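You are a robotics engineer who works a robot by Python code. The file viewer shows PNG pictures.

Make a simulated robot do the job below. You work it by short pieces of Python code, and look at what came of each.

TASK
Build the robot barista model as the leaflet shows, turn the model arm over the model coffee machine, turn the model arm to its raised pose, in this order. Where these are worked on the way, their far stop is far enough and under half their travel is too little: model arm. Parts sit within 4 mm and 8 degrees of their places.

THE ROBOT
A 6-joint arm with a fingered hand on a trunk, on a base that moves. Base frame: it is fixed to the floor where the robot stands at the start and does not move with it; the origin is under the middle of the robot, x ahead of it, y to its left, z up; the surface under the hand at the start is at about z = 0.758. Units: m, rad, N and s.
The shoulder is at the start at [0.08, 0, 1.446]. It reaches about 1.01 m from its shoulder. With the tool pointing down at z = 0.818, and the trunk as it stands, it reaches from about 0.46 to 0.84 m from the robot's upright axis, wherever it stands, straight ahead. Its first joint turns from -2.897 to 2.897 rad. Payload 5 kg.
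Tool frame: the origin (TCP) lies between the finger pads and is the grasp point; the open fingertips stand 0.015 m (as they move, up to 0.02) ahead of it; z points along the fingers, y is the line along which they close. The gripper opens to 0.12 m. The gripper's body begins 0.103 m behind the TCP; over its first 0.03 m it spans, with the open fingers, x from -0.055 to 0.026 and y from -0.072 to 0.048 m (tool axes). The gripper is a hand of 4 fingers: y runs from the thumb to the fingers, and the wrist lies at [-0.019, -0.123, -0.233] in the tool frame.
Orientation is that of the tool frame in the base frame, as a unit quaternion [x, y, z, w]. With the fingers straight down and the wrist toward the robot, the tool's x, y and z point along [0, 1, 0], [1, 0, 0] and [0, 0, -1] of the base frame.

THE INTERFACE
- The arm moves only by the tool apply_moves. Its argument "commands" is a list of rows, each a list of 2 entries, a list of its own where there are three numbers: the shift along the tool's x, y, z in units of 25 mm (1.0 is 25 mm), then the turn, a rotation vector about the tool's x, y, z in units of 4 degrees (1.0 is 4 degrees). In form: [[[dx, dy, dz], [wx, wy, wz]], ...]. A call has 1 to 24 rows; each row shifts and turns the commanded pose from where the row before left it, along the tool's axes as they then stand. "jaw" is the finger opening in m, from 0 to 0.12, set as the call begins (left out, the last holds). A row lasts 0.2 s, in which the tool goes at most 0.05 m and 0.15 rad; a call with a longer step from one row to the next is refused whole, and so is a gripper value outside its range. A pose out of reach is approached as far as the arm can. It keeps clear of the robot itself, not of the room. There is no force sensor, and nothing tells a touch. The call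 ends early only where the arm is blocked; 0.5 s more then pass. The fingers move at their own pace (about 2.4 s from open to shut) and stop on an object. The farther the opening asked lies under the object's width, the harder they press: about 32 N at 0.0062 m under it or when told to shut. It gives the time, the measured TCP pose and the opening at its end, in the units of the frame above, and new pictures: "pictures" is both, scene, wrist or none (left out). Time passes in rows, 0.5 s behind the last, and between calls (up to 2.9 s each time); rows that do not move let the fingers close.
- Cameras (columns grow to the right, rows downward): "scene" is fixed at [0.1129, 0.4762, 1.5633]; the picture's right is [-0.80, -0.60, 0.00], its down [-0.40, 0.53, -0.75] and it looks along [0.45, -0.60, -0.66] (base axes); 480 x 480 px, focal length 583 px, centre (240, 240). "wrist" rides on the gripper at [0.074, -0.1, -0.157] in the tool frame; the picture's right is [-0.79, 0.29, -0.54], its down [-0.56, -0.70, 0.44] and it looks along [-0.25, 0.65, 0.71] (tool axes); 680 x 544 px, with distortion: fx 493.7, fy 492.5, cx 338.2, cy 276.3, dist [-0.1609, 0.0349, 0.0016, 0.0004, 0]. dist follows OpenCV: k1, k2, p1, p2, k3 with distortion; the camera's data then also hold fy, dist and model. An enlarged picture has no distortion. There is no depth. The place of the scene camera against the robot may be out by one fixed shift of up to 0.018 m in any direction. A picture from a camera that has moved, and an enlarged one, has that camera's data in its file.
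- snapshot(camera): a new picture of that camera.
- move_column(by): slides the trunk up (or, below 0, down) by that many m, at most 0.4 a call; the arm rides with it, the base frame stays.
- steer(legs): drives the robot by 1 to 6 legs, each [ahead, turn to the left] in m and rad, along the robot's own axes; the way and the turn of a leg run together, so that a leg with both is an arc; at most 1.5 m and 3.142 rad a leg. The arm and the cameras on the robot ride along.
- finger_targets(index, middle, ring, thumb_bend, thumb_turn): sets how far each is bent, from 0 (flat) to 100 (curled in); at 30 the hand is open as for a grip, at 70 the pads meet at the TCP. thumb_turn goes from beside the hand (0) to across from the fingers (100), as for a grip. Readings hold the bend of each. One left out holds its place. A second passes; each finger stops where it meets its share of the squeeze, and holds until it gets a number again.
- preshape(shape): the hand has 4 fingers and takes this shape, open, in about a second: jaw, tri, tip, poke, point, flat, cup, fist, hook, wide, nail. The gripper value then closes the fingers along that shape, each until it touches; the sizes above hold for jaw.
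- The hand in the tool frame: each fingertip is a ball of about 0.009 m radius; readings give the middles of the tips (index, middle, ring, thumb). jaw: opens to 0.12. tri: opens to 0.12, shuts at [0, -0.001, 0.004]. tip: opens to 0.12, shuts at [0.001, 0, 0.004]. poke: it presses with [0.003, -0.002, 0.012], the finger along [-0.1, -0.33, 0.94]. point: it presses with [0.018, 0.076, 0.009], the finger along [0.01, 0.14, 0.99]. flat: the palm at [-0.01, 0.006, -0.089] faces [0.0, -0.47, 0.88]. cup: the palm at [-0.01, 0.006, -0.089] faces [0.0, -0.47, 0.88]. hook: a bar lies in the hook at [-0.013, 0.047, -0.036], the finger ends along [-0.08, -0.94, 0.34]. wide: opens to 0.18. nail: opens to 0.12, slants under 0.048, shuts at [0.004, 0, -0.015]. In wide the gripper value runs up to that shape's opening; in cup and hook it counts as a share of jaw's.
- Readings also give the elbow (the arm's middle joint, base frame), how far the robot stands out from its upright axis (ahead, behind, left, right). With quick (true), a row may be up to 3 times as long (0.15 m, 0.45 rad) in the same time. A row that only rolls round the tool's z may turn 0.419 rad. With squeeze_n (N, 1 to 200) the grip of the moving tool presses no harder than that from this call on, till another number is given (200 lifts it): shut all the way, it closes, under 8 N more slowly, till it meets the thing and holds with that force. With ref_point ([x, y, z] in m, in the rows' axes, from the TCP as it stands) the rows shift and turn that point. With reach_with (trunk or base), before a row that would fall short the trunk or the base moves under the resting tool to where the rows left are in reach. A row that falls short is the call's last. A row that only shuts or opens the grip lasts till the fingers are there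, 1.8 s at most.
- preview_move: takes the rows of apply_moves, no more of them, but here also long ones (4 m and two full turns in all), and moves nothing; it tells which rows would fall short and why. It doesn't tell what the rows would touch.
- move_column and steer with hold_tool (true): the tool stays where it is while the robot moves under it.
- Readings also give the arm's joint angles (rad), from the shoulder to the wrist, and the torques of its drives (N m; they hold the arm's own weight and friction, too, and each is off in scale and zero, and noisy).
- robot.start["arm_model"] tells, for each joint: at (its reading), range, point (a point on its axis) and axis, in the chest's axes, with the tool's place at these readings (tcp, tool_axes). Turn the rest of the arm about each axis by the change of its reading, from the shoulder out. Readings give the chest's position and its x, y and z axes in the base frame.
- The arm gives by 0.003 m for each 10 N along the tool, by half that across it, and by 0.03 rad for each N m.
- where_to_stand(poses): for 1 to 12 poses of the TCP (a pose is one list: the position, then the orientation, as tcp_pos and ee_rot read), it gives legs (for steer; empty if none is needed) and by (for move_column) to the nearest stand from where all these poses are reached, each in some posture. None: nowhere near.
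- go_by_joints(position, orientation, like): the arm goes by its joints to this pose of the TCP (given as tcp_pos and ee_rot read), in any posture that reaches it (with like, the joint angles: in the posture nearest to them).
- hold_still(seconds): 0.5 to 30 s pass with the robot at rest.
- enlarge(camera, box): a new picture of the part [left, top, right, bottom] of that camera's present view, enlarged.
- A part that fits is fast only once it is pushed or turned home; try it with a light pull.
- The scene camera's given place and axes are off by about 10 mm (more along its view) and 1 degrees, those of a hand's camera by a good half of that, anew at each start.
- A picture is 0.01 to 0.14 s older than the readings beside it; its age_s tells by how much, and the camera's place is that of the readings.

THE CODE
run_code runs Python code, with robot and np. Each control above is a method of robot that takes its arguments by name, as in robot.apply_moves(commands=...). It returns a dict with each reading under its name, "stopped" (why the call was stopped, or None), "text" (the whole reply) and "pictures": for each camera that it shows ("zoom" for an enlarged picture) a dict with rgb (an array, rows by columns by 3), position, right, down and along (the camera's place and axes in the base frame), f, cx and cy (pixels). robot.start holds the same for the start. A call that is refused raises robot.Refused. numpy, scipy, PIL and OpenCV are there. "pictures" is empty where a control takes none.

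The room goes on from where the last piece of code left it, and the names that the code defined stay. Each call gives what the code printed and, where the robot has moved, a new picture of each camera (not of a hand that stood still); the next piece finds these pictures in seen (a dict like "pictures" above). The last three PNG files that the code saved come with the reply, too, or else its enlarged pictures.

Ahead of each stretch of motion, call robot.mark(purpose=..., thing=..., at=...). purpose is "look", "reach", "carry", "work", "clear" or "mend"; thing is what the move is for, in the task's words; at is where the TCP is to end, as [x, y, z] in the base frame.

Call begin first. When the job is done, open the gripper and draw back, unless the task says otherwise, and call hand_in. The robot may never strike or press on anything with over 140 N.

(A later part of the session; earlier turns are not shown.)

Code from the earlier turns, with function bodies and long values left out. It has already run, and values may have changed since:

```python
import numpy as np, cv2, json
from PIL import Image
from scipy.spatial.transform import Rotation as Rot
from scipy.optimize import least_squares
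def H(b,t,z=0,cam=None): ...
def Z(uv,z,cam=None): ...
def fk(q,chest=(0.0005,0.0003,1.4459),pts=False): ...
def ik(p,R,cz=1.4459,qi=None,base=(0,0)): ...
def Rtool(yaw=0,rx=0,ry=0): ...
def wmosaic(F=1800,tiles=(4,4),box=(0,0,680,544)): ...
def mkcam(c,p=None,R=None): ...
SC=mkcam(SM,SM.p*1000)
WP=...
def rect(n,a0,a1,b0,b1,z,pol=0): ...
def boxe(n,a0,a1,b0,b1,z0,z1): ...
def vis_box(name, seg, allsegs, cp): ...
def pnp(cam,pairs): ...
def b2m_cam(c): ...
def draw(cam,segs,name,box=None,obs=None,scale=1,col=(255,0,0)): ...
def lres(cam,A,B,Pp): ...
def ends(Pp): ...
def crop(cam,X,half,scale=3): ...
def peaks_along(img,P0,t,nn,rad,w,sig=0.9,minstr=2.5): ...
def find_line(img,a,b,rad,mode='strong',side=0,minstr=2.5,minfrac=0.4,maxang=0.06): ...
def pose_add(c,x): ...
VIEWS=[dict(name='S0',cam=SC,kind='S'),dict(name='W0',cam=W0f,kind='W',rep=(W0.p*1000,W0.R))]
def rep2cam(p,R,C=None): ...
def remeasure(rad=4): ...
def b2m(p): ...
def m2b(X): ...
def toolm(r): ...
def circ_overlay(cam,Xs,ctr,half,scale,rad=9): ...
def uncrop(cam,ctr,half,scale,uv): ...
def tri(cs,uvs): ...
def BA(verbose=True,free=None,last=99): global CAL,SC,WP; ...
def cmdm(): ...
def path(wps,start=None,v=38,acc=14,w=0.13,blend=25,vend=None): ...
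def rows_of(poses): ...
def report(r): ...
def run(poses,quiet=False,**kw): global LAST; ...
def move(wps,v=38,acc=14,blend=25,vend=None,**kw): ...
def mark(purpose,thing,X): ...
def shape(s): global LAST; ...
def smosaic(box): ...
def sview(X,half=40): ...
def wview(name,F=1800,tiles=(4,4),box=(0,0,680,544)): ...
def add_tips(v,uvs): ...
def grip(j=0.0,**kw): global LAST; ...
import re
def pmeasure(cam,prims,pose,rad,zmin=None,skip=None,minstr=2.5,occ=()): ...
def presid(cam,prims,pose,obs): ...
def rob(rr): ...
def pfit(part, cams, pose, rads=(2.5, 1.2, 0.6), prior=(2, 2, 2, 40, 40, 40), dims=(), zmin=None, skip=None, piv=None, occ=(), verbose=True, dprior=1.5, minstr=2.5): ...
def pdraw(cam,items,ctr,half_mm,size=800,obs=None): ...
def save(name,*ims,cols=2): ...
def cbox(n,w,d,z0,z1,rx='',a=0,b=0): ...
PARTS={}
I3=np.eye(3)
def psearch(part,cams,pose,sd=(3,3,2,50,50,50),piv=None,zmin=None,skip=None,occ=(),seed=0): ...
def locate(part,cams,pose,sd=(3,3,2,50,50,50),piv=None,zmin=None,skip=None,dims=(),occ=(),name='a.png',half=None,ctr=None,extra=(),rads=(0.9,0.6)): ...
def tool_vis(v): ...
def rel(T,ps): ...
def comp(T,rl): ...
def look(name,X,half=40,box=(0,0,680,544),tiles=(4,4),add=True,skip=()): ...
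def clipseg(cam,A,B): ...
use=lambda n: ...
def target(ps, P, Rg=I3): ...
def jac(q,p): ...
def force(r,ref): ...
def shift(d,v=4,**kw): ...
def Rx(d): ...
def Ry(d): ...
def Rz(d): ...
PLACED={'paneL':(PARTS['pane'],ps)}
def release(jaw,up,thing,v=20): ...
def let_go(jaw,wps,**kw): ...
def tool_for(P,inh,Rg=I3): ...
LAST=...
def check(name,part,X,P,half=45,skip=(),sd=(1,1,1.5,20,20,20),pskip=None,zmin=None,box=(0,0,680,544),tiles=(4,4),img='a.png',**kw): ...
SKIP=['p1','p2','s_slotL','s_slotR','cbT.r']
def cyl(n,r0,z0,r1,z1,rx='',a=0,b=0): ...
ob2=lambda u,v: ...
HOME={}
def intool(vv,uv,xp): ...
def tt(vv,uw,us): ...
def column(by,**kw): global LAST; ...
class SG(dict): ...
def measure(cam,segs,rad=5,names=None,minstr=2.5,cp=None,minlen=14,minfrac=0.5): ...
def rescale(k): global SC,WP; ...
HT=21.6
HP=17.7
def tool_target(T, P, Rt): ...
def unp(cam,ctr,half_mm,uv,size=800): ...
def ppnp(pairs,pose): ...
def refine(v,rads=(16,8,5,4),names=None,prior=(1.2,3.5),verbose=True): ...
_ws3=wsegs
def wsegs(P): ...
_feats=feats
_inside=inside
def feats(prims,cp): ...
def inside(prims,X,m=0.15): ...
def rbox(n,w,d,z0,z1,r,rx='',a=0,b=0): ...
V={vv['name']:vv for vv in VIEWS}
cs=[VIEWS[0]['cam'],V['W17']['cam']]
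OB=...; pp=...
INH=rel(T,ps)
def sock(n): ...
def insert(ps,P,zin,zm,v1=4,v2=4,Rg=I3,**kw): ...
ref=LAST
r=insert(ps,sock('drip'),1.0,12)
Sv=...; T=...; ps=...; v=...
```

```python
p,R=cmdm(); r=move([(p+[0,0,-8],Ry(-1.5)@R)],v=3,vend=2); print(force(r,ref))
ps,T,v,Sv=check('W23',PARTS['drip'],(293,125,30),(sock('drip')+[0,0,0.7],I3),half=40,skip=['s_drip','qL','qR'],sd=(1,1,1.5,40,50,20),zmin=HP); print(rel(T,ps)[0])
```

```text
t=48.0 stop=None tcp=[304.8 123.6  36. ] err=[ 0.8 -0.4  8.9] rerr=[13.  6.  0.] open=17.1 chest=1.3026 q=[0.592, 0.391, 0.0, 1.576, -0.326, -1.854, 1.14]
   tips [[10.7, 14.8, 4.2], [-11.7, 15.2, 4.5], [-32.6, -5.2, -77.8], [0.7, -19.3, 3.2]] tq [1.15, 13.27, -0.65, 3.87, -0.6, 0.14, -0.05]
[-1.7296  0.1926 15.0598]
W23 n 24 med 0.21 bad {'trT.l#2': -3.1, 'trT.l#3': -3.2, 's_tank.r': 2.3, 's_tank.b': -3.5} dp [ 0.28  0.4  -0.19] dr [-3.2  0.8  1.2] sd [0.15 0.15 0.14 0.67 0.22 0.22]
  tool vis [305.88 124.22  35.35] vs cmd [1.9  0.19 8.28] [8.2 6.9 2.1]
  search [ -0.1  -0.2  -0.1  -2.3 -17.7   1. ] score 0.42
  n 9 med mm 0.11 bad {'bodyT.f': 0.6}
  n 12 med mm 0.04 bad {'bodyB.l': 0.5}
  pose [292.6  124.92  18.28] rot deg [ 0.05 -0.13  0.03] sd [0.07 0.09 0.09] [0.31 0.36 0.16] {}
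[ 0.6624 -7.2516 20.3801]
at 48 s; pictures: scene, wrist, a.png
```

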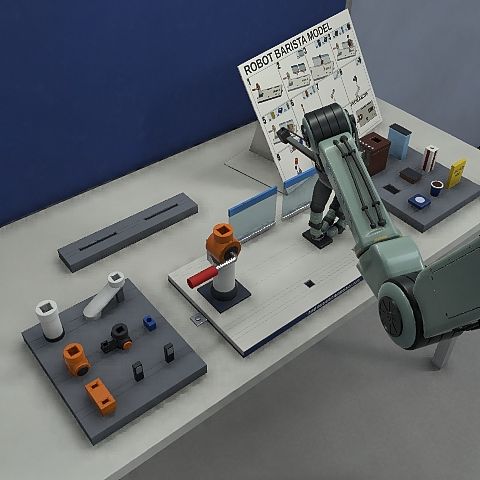

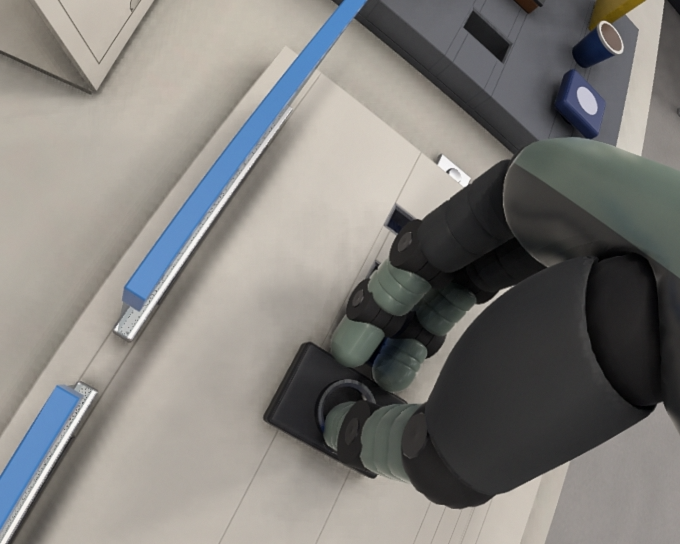

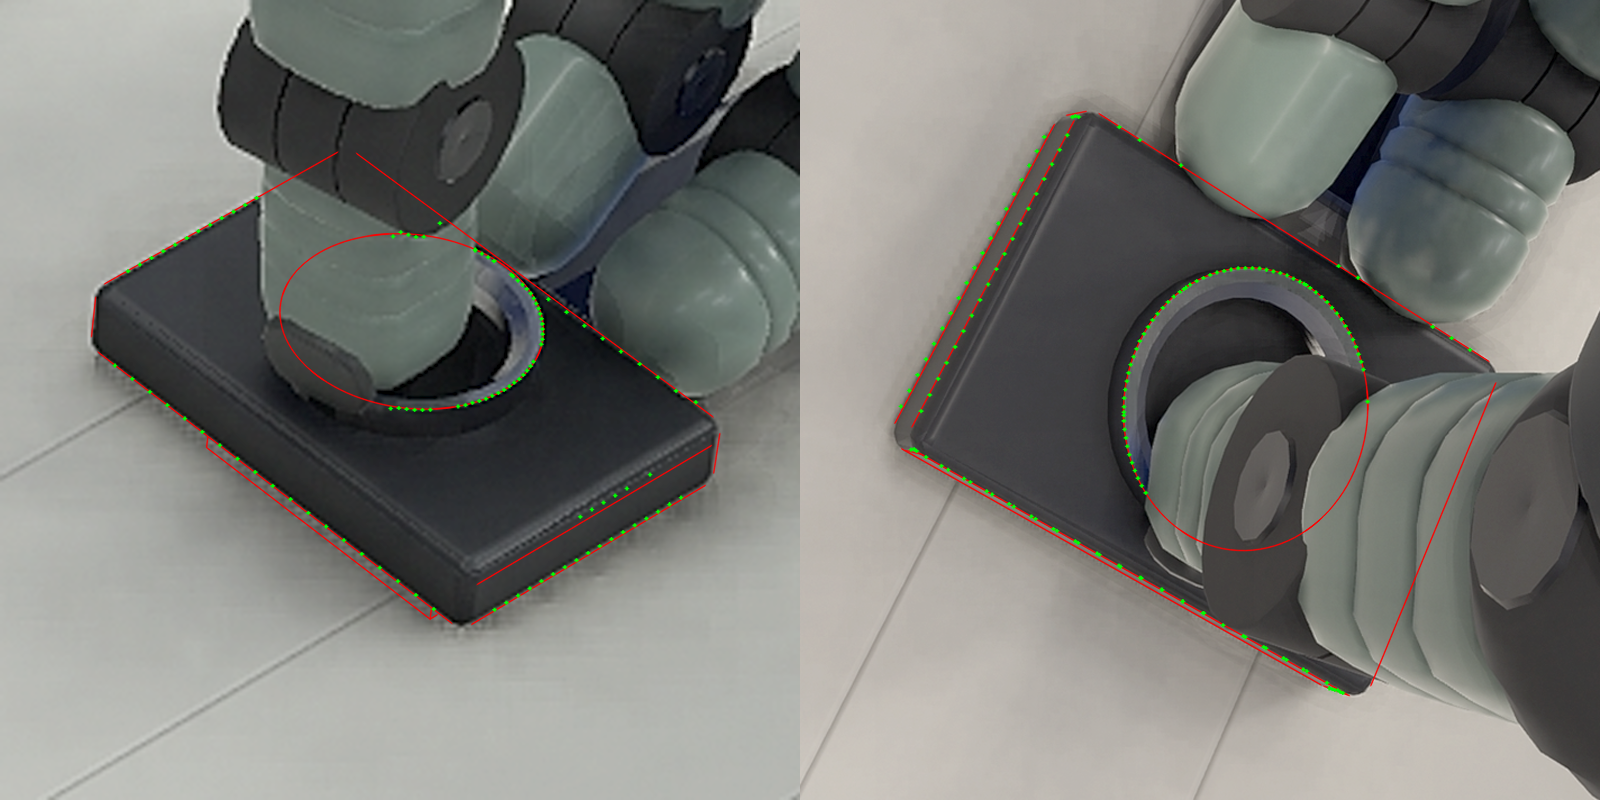

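```python
ps0=ps
r=shift((0,0,11.5),v=6); print(force(r,ref))
ps,T,v,Sv=check('W24',PARTS['drip'],(293,125,30),ps0,half=40,skip=['s_drip','qL','qR'],sd=(1,1,2,40,50,20),zmin=HP); print(rel(T,ps)[0])
```

```text
t=49.0 stop=None tcp=[305.1 124.4  39.7] err=[1.1 0.4 1.1] rerr=[ 4. -1.  2.] open=16.7 chest=1.3025 q=[0.588, 0.393, 0.0, 1.587, -0.337, -1.869, 1.136]
   tips [[12.2, 15.5, 3.4], [-11.7, 15.2, 4.5], [-32.6, -5.2, -77.8], [0.7, -19.3, 3.2]] tq [0.72, 21.15, -0.36, 8.81, -1.15, 0.4, 0.12]
[-1.6829  0.9039  0.5607]
W24 n 25 med 0.19 bad {'plateT.b#0': 1.7, 'trT.l#2': -3.2, 's_tank.r': 2.4, 'front.x#6': -3.6} dp [-0.99  0.32 -0.53] dr [-0.  -1.5 -2.4] sd [0.13 0.12 0.11 0.55 0.22 0.22]
  tool vis [305.06 123.91  39.08] vs cmd [ 1.08 -0.12  0.52] [ 2.9 -1.5  0.9]
  search [ 0.4 -0.2  2.4 11.6 -1.7 -5.2] score 0.37
  n 8 med mm 0.07 bad {}
  n 11 med mm 0.03 bad {'bodyB.l': 0.5}
  pose [292.87 124.74  20.67] rot deg [ 0.83  0.01 -0.09] sd [0.07 0.08 0.09] [0.31 0.34 0.17] {}
[ 0.9107 -5.9797 21.2518]
at 49 s; pictures: scene, wrist, a.png
```

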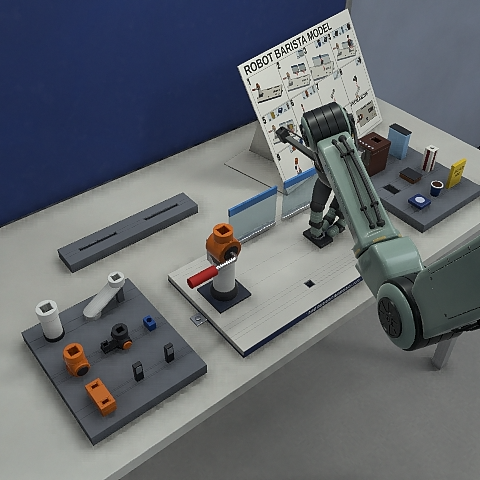

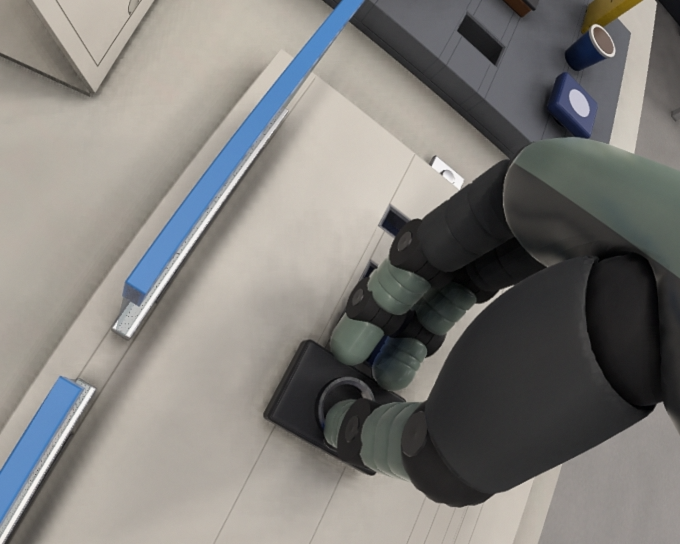

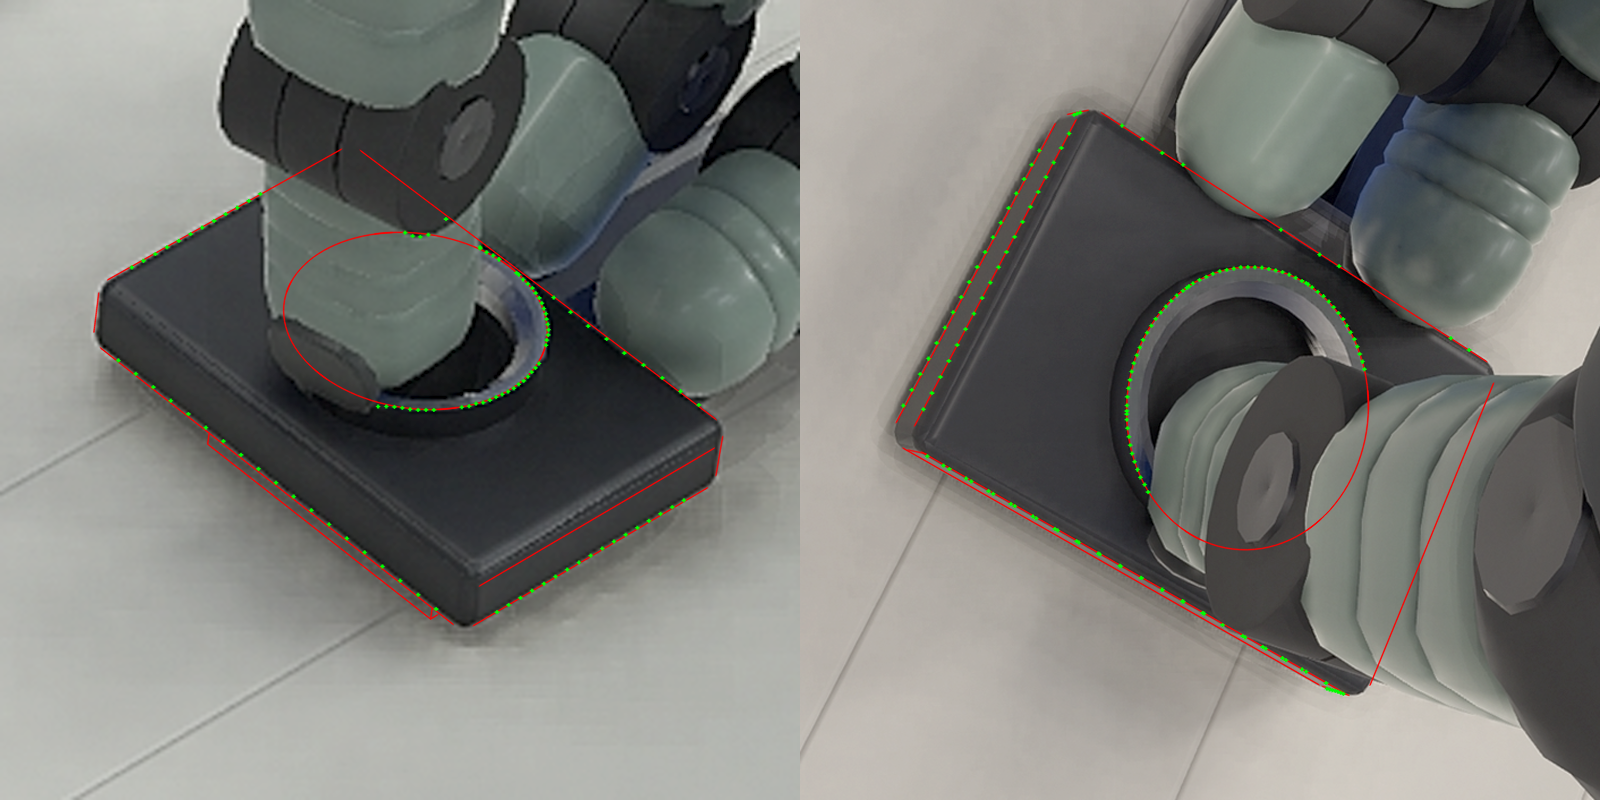

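```python
mark('mend','drip tray',cmdm()[0]+[0,0,-4])
p,R=cmdm(); r=shift((0,0,3),v=4)
piv=np.array([283,125,30.]); p1=p+[0,0,-3.5]
p2=piv+Ry(-3.5)@(p1-piv)+[-0.6,0,-10]
r=move([(p1,R,4),(p2,Ry(-3.5)@R,3)],blend=1,vend=2,squeeze_n=8); print(force(r,ref))
ps,T,v,Sv=check('W25',PARTS['drip'],(293,125,30),(sock('drip')+[0,0,0.5],I3),half=40,skip=['s_drip','qL','qR'],sd=(1,1,1.5,40,50,20),zmin=HP); print(rel(T,ps)[0])
for t in r['fingertips']: print((ps[1].T@(T[0]+T[1]@np.array(t)*1000-ps[0])).round(1))
```

```text
t=49.6 stop=None tcp=[305.1 124.6  43.3] err=[1.1 0.6 1.7] rerr=[ 2. -1. -0.] open=16.7 chest=1.3025 q=[0.588, 0.394, 0.0, 1.592, -0.339, -1.88, 1.133]
   tips [[12.2, 15.5, 3.4], [-11.7, 15.2, 4.5], [-32.6, -5.2, -77.8], [0.7, -19.3, 3.2]] tq [0.15, 20.72, -0.61, 9.49, -1.15, 0.42, -0.07]
t=51.0 stop=None tcp=[304.7 125.7  36.7] err=[ 1.6  1.7 10.3] rerr=[ 5. 10. -3.] open=17.2 chest=1.3011 q=[0.562, 0.384, 0.0, 1.581, -0.387, -1.845, 1.155]
   tips [[11.2, 13.0, 4.2], [-12.5, 14.7, 2.8], [-32.6, -5.2, -77.8], [-1.8, -19.6, 3.2]] tq [0.29, 10.83, -0.83, 2.5, -0.47, 0.24, -0.12]
[-3.1355 -0.4091 19.4901]
W25 n 28 med 0.35 bad {'trT.l#2': -3.4, 'trT.l#3': -3.5, 'front.x#5': -3.4, 'front.x#6': -2.7} dp [-0.81  0.17  0.43] dr [-2.3 -1.6 -2.3] sd [0.11 0.1  0.1  0.47 0.19 0.24]
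  tool vis [305.   125.72  36.98] vs cmd [ 1.97  1.69 10.64] [ 3.7  8.1 -2.6]
  search [-0.1  0.2 -0.3  0.7 -8.3  0.8] score 0.43
  n 8 med mm 0.09 bad {}
  n 10 med mm 0.02 bad {'bodyB.b': -0.4}
  pose [292.67 125.26  17.9 ] rot deg [-0.15 -0.19  0.02] sd [0.06 0.09 0.09] [0.31 0.33 0.16] {}
[-0.4643 -7.0042 21.6173]
[24.1 11.2 11.5]
[ 25.6 -12.5  12.7]
[ 26.8 -31.6  95.9]
[-7.4 -0.9 21.1]
at 51 s; pictures: scene, wrist, a.png
```

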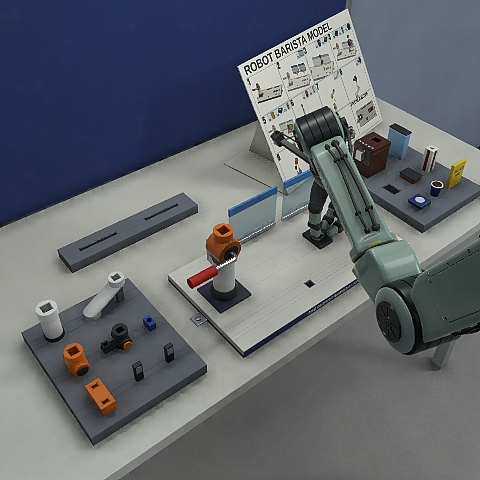

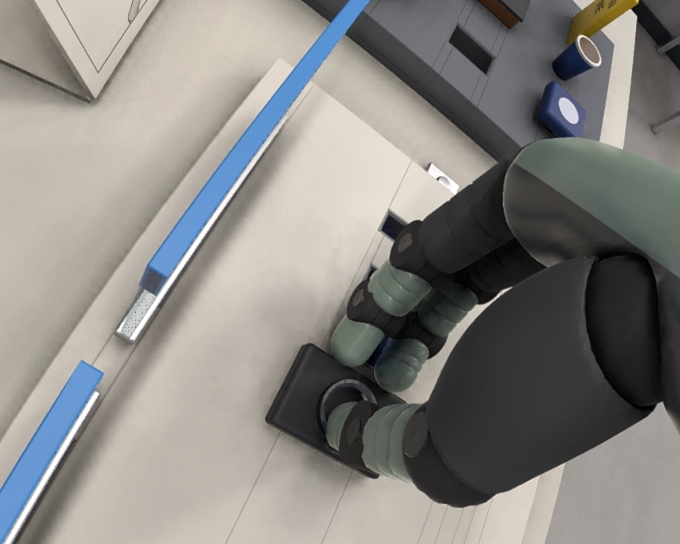

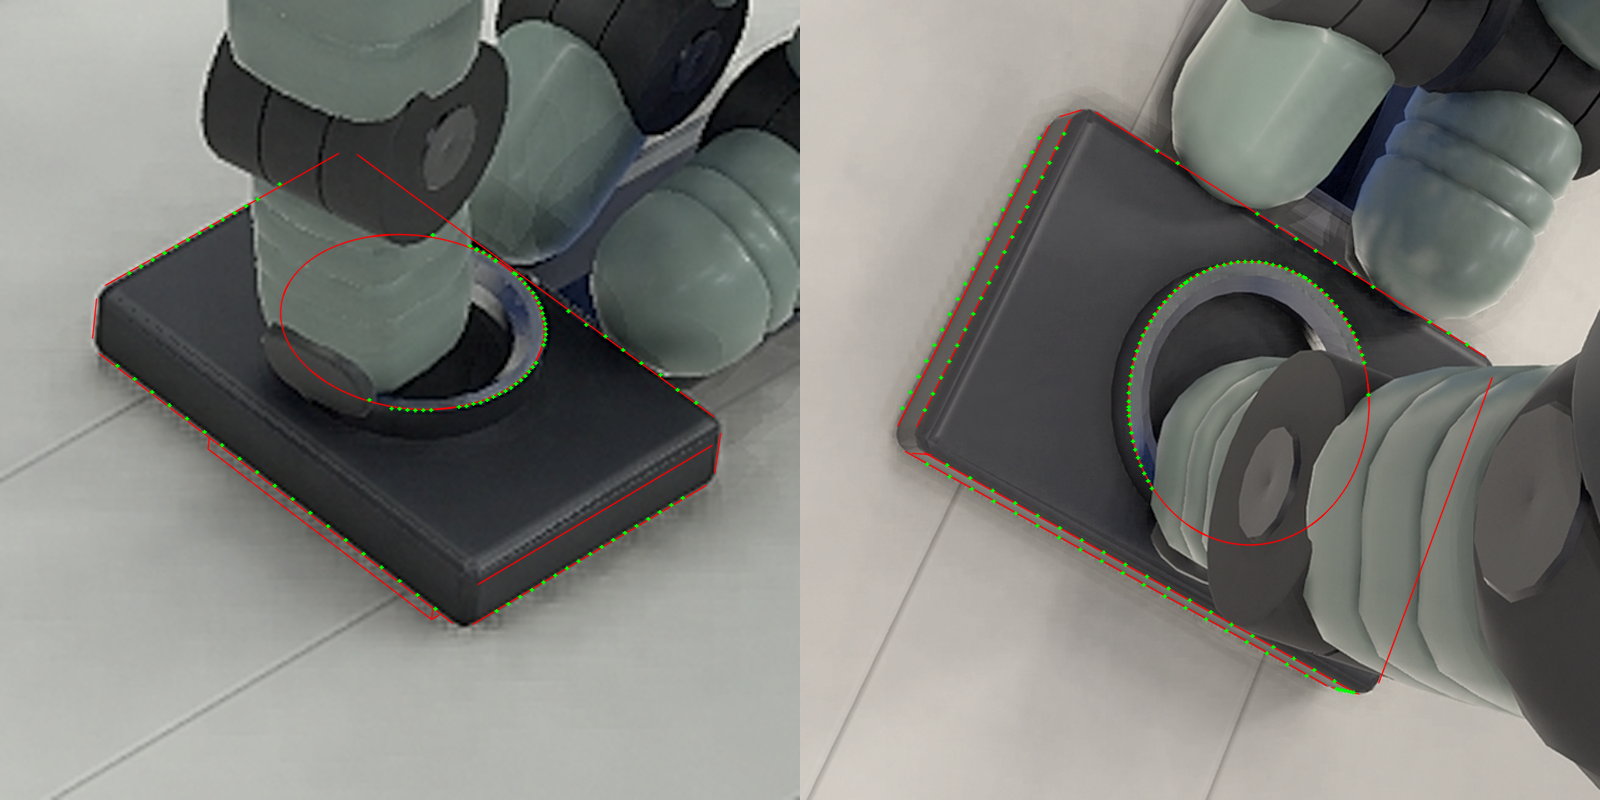

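```python
ps0=ps; mark('work','drip tray',cmdm()[0]+[0,0,11])
p,R=cmdm(); pa=piv+Ry(3.5)@(p+[0.6,0,9]-piv)
r=move([(pa,Ry(3.5)@R,5),(pa+[0,0,3.8],None,3)],blend=1,vend=2); print(force(r,ref))
ps,T,v,Sv=check('W26',PARTS['drip'],(293,125,30),ps0,half=40,skip=['s_drip','qL','qR'],sd=(1,1,2,40,50,20),zmin=HP); print(rel(T,ps)[0])
for t in r['fingertips']: print((ps[1].T@(T[0]+T[1]@np.array(t)*1000-ps[0])).round(1))
```

```text
t=52.1 stop=None tcp=[304.3 124.1  39. ] err=[0.4 0.1 1.1] rerr=[ 4. -5. -0.] open=16.0 chest=1.3015 q=[0.586, 0.391, 0.0, 1.588, -0.34, -1.869, 1.136]
   tips [[11.2, 13.0, 4.2], [-11.4, 14.4, 2.7], [-32.6, -5.2, -77.8], [-0.4, -13.9, 2.0]] tq [-1.33, 20.01, -0.75, 8.6, -0.14, 0.06, -0.1]
[2.4886 0.6326 1.0254]
W26 n 29 med 0.53 bad {'trT.l#0': -2.2, 'trT.l#1': -2.4, 'trT.l#2': -2.8, 'trT.l#3': -3.3, 'trB.l#0': 2.1, 'front.x#5': -3.3, 'front.x#6': -2.5} dp [-0.24  0.85 -1.12] dr [-3.3 -2.7 -1.2] sd [0.13 0.15 0.13 0.71 0.21 0.23]
  tool vis [306.58 123.69  39.01] vs cmd [ 2.66 -0.34  1.14] [ 0.4 -3.7  0.7]
  search [ 0.6 -0.  -0.1  1.6  4.2  4.6] score 0.43
  n 9 med mm 0.19 bad {'ringT.2': -0.4, 'bodyT.r': 0.4}
  n 11 med mm 0.04 bad {'bodyB.l': 0.6}
  pose [293.29 125.24  17.8 ] rot deg [0.08 0.02 0.09] sd [0.09 0.06 0.09] [0.22 0.4  0.19] {}
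[ 1.7043 -6.249  24.2339]
[24.6  9.2 13. ]
[ 25.9 -13.4  14.5]
[ 31.3 -32.9  97.6]
[-0.6 -1.6 23.5]
at 60 s; pictures: scene, wrist, a.png
```

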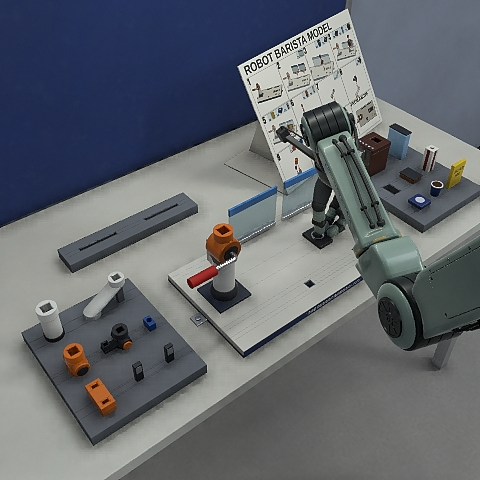

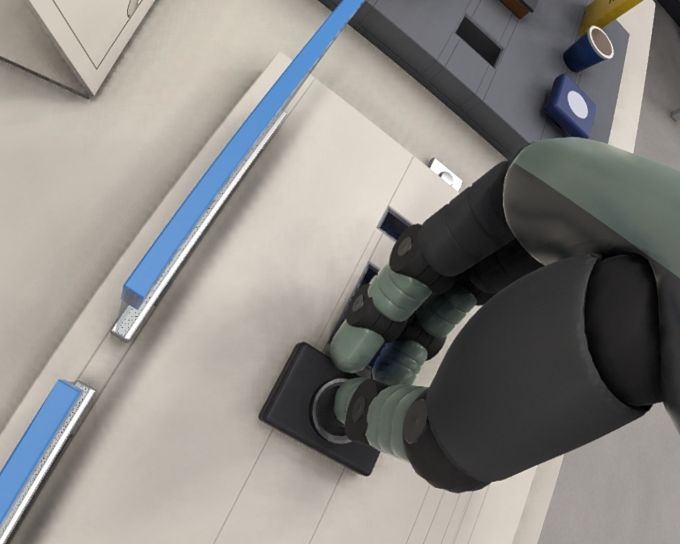

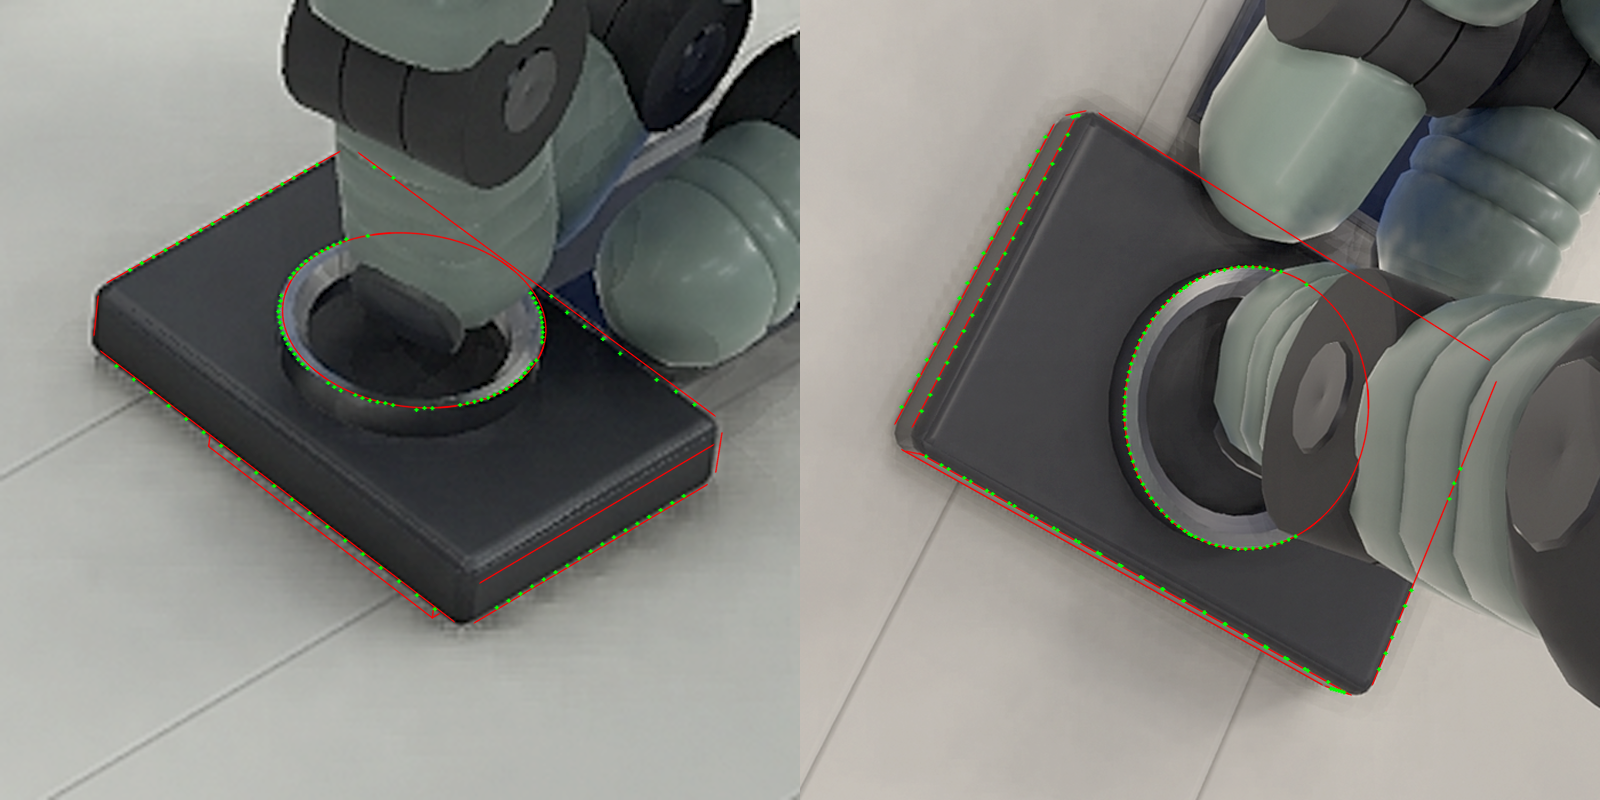

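```python
PLACED['drip']=(PARTS['drip'],(np.array([292.75,125.2,17.85]),I3))
SKIP+=['s_drip']
V={vv['name']:vv for vv in VIEWS}
Sr=smosaic([385,125,475,215]); cw=V['W21']['cam']; c17=V['W17']['cam']; c0=VIEWS[0]['cam']
PARTS['pad']['d'].update(w=36,d=36,z0=5,h=15,r=3,rc=10); PARTS['pad']['f']=lambda D:[rbox('body',D['w'],D['d'],D['z0'],D['h'],D['r']),cyl('dot',D['rc'],D['h']-1,D['rc'],D['h']+0.2,'T'),cbox('neck',D['nw'],D['nw'],0,D['z0'],'B'),cbox('peg',D['pw'],D['pd'],-D['ph'],0,'B|V')]
PARTS['menu']['d'].update(w=42,d=8,h=60); HOME['menu']=np.array([659.5,66,HT]); HOME['pad']=np.array([538.5,65.5,HT]); HOME['cup']=np.array([596.5,68,HT])
ims=[]
for n,dims,cs in [('cup',('r0','r1','h0','h','rr','rc'),[Sr,cw]),('pad',('w','d','z0','h','r','rc'),[Sr,cw]),('menu',('w','d','h'),[Sr,cw]),('hop',('w','d','h0','h','lw','ld'),[Sr,c17])]:
    print(n); pp=psearch(PARTS[n],cs,((*HOME[n][:2],HT),I3),sd=(2,2,.01,.1,.1,.1),zmin=HT)
    pp,OB=pfit(PARTS[n],cs,pp,rads=(1.6,1.0,0.6),prior=(2,2,.01,.1,.1,3),dims=dims,zmin=HT); HOME[n]=pp[0]
    ims+=[pdraw(c,[(PARTS[n],pp)],pp[0]+PARTS[n]['c'],PARTS[n]['h'],size=480,obs=o) for c,o in zip(cs,OB)]
save('a.png',*ims[::2],*ims[1::2],cols=4)
```

```text
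cup
  search [ 1.2 -0.   0.  -0.   0.  -0. ] score 0.49
  n 20 med mm 0.07 bad {}
  n 21 med mm 0.04 bad {}
  pose [596.74  68.34  21.61] rot deg [-0. -0. -0.] sd [0.09 0.04 0.01] [0.01 0.01 0.17] {'r0': (8.59, 0.09), 'r1': (12.58, 0.13), 'h0': (26.14, 0.07), 'h': (28.06, 0.05), 'rr': (13.08, 0.04), 'rc': (10.96, 0.04)}
pad
  search [ 0.6 -1.2 -0.   0.  -0.  -0. ] score 0.42
  n 10 med mm 0.06 bad {}
  n 12 med mm 0.01 bad {}
  pose [537.56  65.19  21.6 ] rot deg [ 0.   -0.   -0.03] sd [0.12 0.06 0.01] [0.01 0.01 0.15] {'w': (35.9, 0.34), 'd': (35.84, 0.24), 'z0': (6.03, 0.12), 'h': (16.15, 0.08), 'r': (3.01, 0.3), 'rc': (9.93, 0.04)}
menu
  search [-2.2 -0.8  0.   0.   0.  -0. ] score 0.4
  n 9 med mm 0.09 bad {}
  n 4 med mm 0.08 bad {}
  pose [657.68  65.27  21.6 ] rot deg [0.   0.   0.14] sd [0.19 0.06 0.01] [0.01 0.01 0.14] {'w': (42.9, 0.38), 'd': (7.8, 0.09), 'h': (61.44, 0.18)}
hop
  search [-0.   0.3  0.   0.  -0.  -0. ] score 0.4
  n 11 med mm 0.1 bad {'bodyB.f': 0.5, 'bodyV.fl': -0.7}
  n 10 med mm 0.08 bad {}
  pose [601.55 140.27  21.6 ] rot deg [ 0.   -0.   -0.01] sd [0.12 0.05 0.01] [0.01 0.01 0.13] {'w': (27.58, 0.3), 'd': (39.4, 0.14), 'h0': (11.62, 0.17), 'h': (13.61, 0.13), 'lw': (31.54, 0.15), 'ld': (41.64, 0.18)}
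at 63 s; pictures: a.png
```

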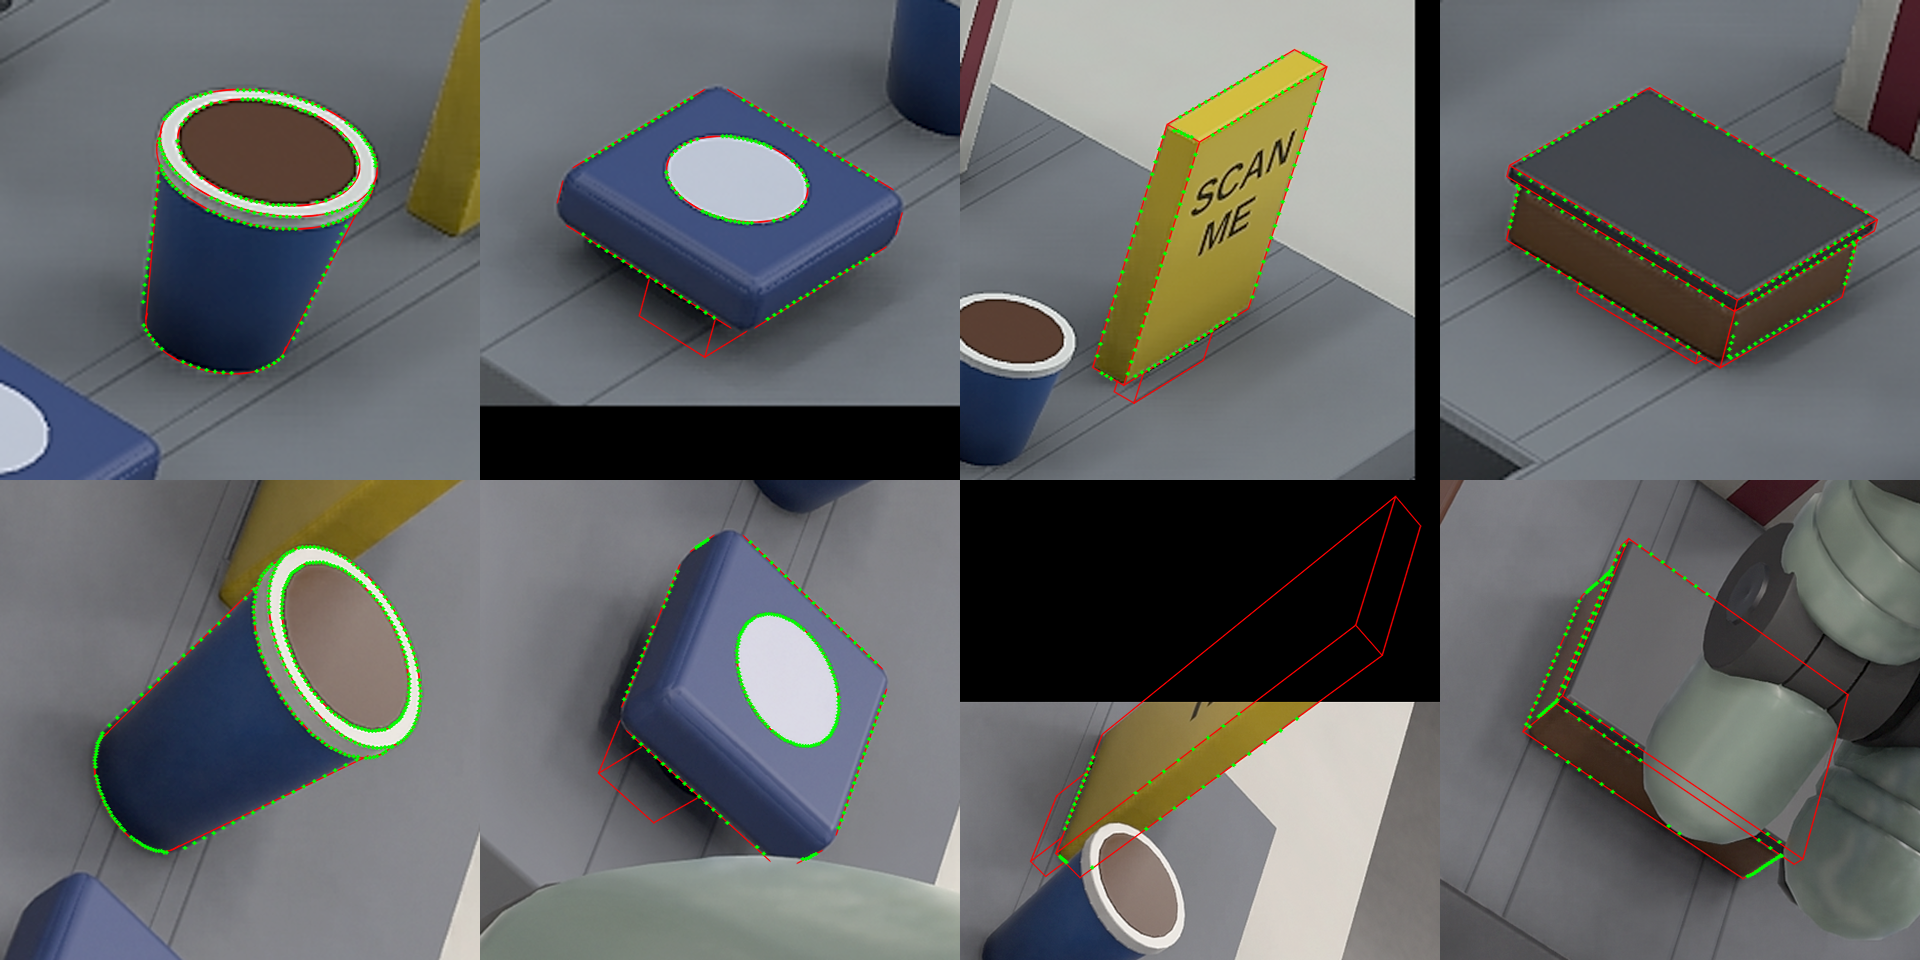

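```python
Sh=smosaic([285,150,375,255]); T=tool_vis(v)
im=Sh.img[900:1530,1710:2250].copy(); im=cv2.resize((255*(im/255.)**0.7).astype(np.uint8),None,fx=2.2,fy=2.2,interpolation=cv2.INTER_CUBIC)
for z in (-30,-50,-70):
    for y in (-20,0,20,40):
        uv=(SC.proj(T[0]+T[1]@np.array([-45,y,z]))-[1710,900])*2.2; cv2.circle(im,tuple(uv.astype(int).tolist()),4,(255,0,0),-1); cv2.putText(im,f'{y},{z}',tuple((uv+5).astype(int).tolist()),0,0.5,(255,255,0),1)
Image.fromarray(im).save('a.png')
```

```text
at 66 s; pictures: a.png
```

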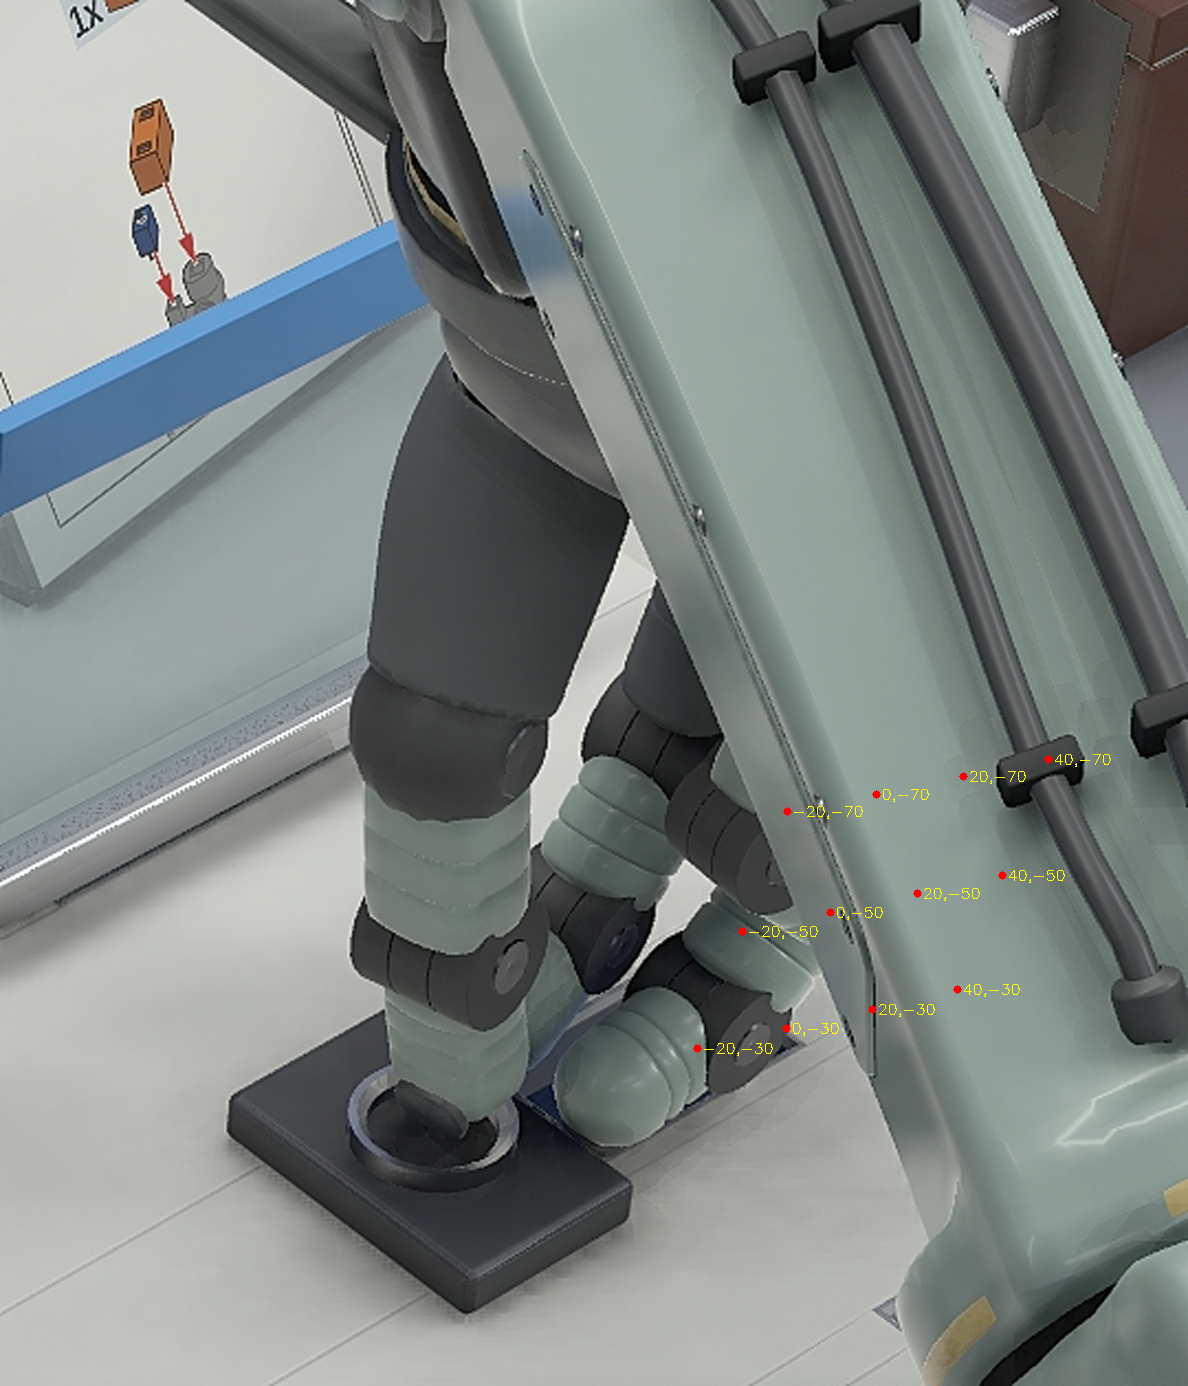

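```python
Rg=Ry(-10)@Rtool(0,-1); p,R=cmdm()
mark('reach','cup',(596.7,67.8,44))
r=let_go(0.044,[(p+[0,0,40],R,20),((450,85,125),Ry(-4)@Rtool(-35)),((594,67.8,100),Rg),((595.8,67.8,68),Rg,16)],blend=35)
v,Sv,T=look('W27',(597,68,45),40)
ps=locate(PARTS['cup'],[Sv,v['cam']],(HOME['cup'],I3),sd=(1,1,.3,5,5,1),zmin=HT,half=45)
print([(T[0]+T[1]@np.array(t)*1000).round(1) for t in r['fingertips']])
```

```text
t=71.9 stop=None tcp=[596.7  66.4  68.7] err=[ 0.9 -1.4  0.7] rerr=[ 1.  1. -5.] open=44.7 chest=1.3015 q=[1.243, 0.552, 0.0, 1.321, 0.464, -1.367, -1.021]
   tips [[10.5, 31.2, 4.9], [-11.9, 31.8, 5.0], [-33.6, -8.5, -64.8], [-0.4, -32.0, 3.3]] tq [0.02, 24.09, -0.26, 9.51, 0.72, 0.99, 0.08]
W27 n 30 med 0.31 bad {'plateT.b': 1.8, 'trB.l#0': -2.0, 'trB.l#1': -2.7, 'trB.l#2': -3.2, 'trB.l#3': -3.7, 's_tank.r': -2.2} dp [-0.87 -0.68 -0.62] dr [-0.3  1.   2.5] sd [0.06 0.08 0.12 0.54 0.22 0.18]
  tool vis [596.59  66.4   67.69] vs cmd [ 0.79 -1.4  -0.31] [-0.8  1.5 -2.3]
  search [ 0.4  0.3 -0.4  1.  -0.4 -0.2] score 0.61
  n 17 med mm 0.06 bad {}
  n 18 med mm 0.04 bad {}
  pose [597.29  68.71  21.15] rot deg [ 0.05 -0.04 -0.01] sd [0.14 0.13 0.14] [0.18 0.18 0.06] {}
[array([587.1,  97.7,  61.6]), array([609.2,  98.3,  65.3]), array([618.5,  56.8, 137.2]), array([597.6,  34.5,  64. ])]
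at 72 s; pictures: scene, wrist, a.png
```

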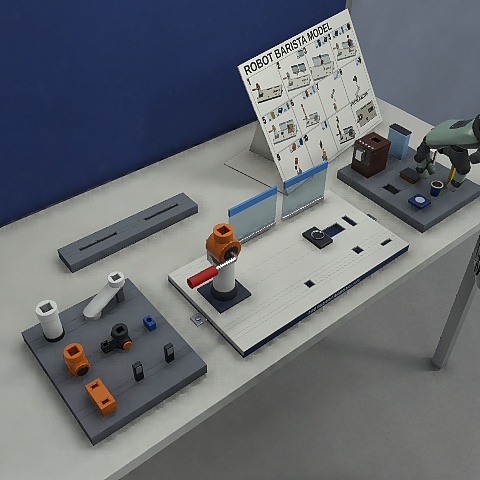

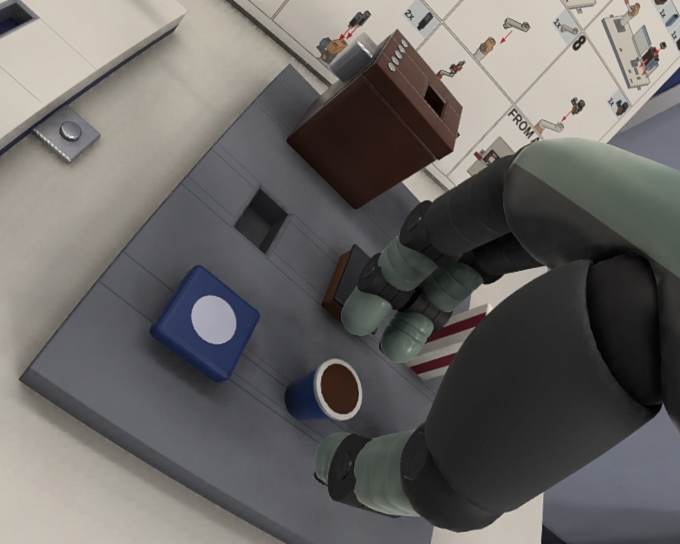

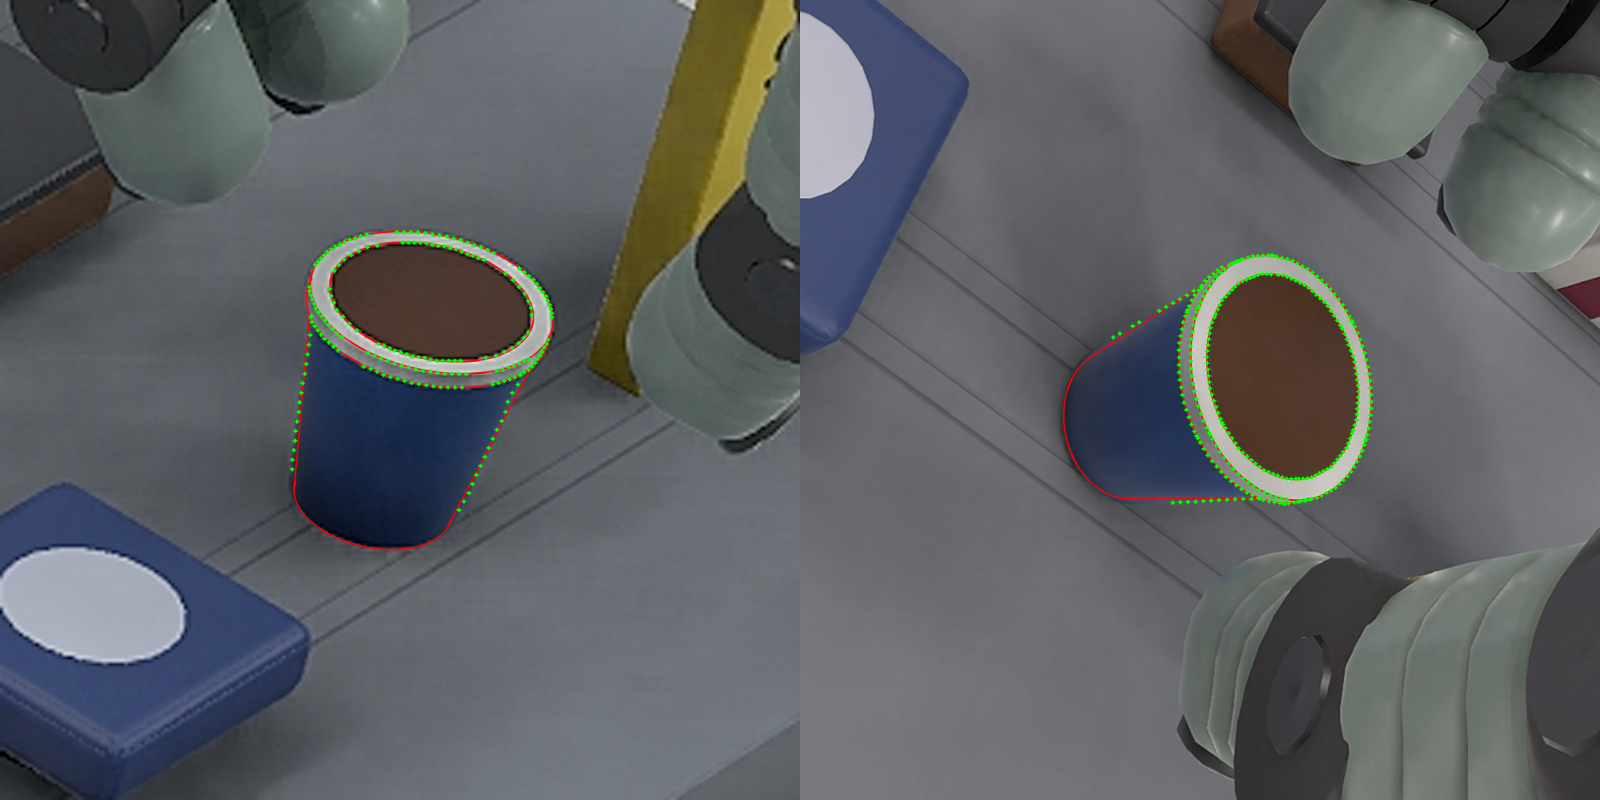

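```python
VIEWS.pop() if VIEWS[-1]['name']=='W27' else None
PARTS['cup']['d'].update(r0=9.0,r1=12.4)
r=move([tool_target(T,(595.9,67.9,44),Rg)],v=12,vend=3,jaw=0.036)
r=grip(0.0,squeeze_n=10)
v=wview('W28'); refine(v); T=tool_vis(v); Sv=sview((597,68,45),40); print(T[0])
ps=locate(PARTS['cup'],[Sv,v['cam']],(HOME['cup'],I3),sd=(1.5,1.5,.5,60,60,1),zmin=HT-1,half=40); INH=rel(T,ps); print(INH[0])
```

```text
t=73.0 stop=None tcp=[595.7  69.2  45.4] err=[ 0.6 -0.1  1.1] rerr=[-1.  3.  3.] open=35.9 chest=1.3015 q=[1.239, 0.545, 0.0, 1.264, 0.473, -1.312, -1.054]
   tips [[11.4, 25.8, 5.2], [-12.6, 26.8, 4.2], [-33.2, -7.9, -65.9], [-0.1, -27.0, 3.0]] tq [0.25, 23.88, -0.67, 9.97, 0.82, 1.07, 0.06]
t=74.9 stop=None tcp=[595.7  69.1  45.6] err=[ 0.6 -0.2  1.3] rerr=[-1.  3.  3.] open=15.5 chest=1.3015 q=[1.239, 0.545, 0.0, 1.265, 0.473, -1.312, -1.054]
   tips [[11.4, 13.4, 5.4], [-10.5, 17.0, 4.6], [-32.5, -7.4, -71.9], [0.3, -18.8, 3.1]] tq [0.3, 24.41, -0.74, 9.83, 0.82, 1.02, 0.09]
W28 n 28 med 0.31 bad {'trT.r#0': 3.7, 'trB.l#0': -3.0, 'trB.l#1': -3.6} dp [ 0.04 -1.   -1.07] dr [0.4 1.6 0.2] sd [0.04 0.06 0.1  0.46 0.2  0.21]
[595.2735  68.6423  45.1095]
  search [  2.1   1.5  -0.4 -24.8 -16.   -0.3] score 0.4
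  n 17 med mm 0.15 bad {'bodyB.2': 0.4, 'rimT.1': 0.4, 'cofT.1': 0.4}
  n 13 med mm 0.03 bad {'bodyB.3': -0.4}
  pose [598.94  70.25  21.2 ] rot deg [-0.77 -1.   -0.02] sd [0.18 0.2  0.18] [0.25 0.17 0.06] {}
[ 0.4911  1.1916 24.2127]
at 75 s; pictures: scene, wrist, a.png
```

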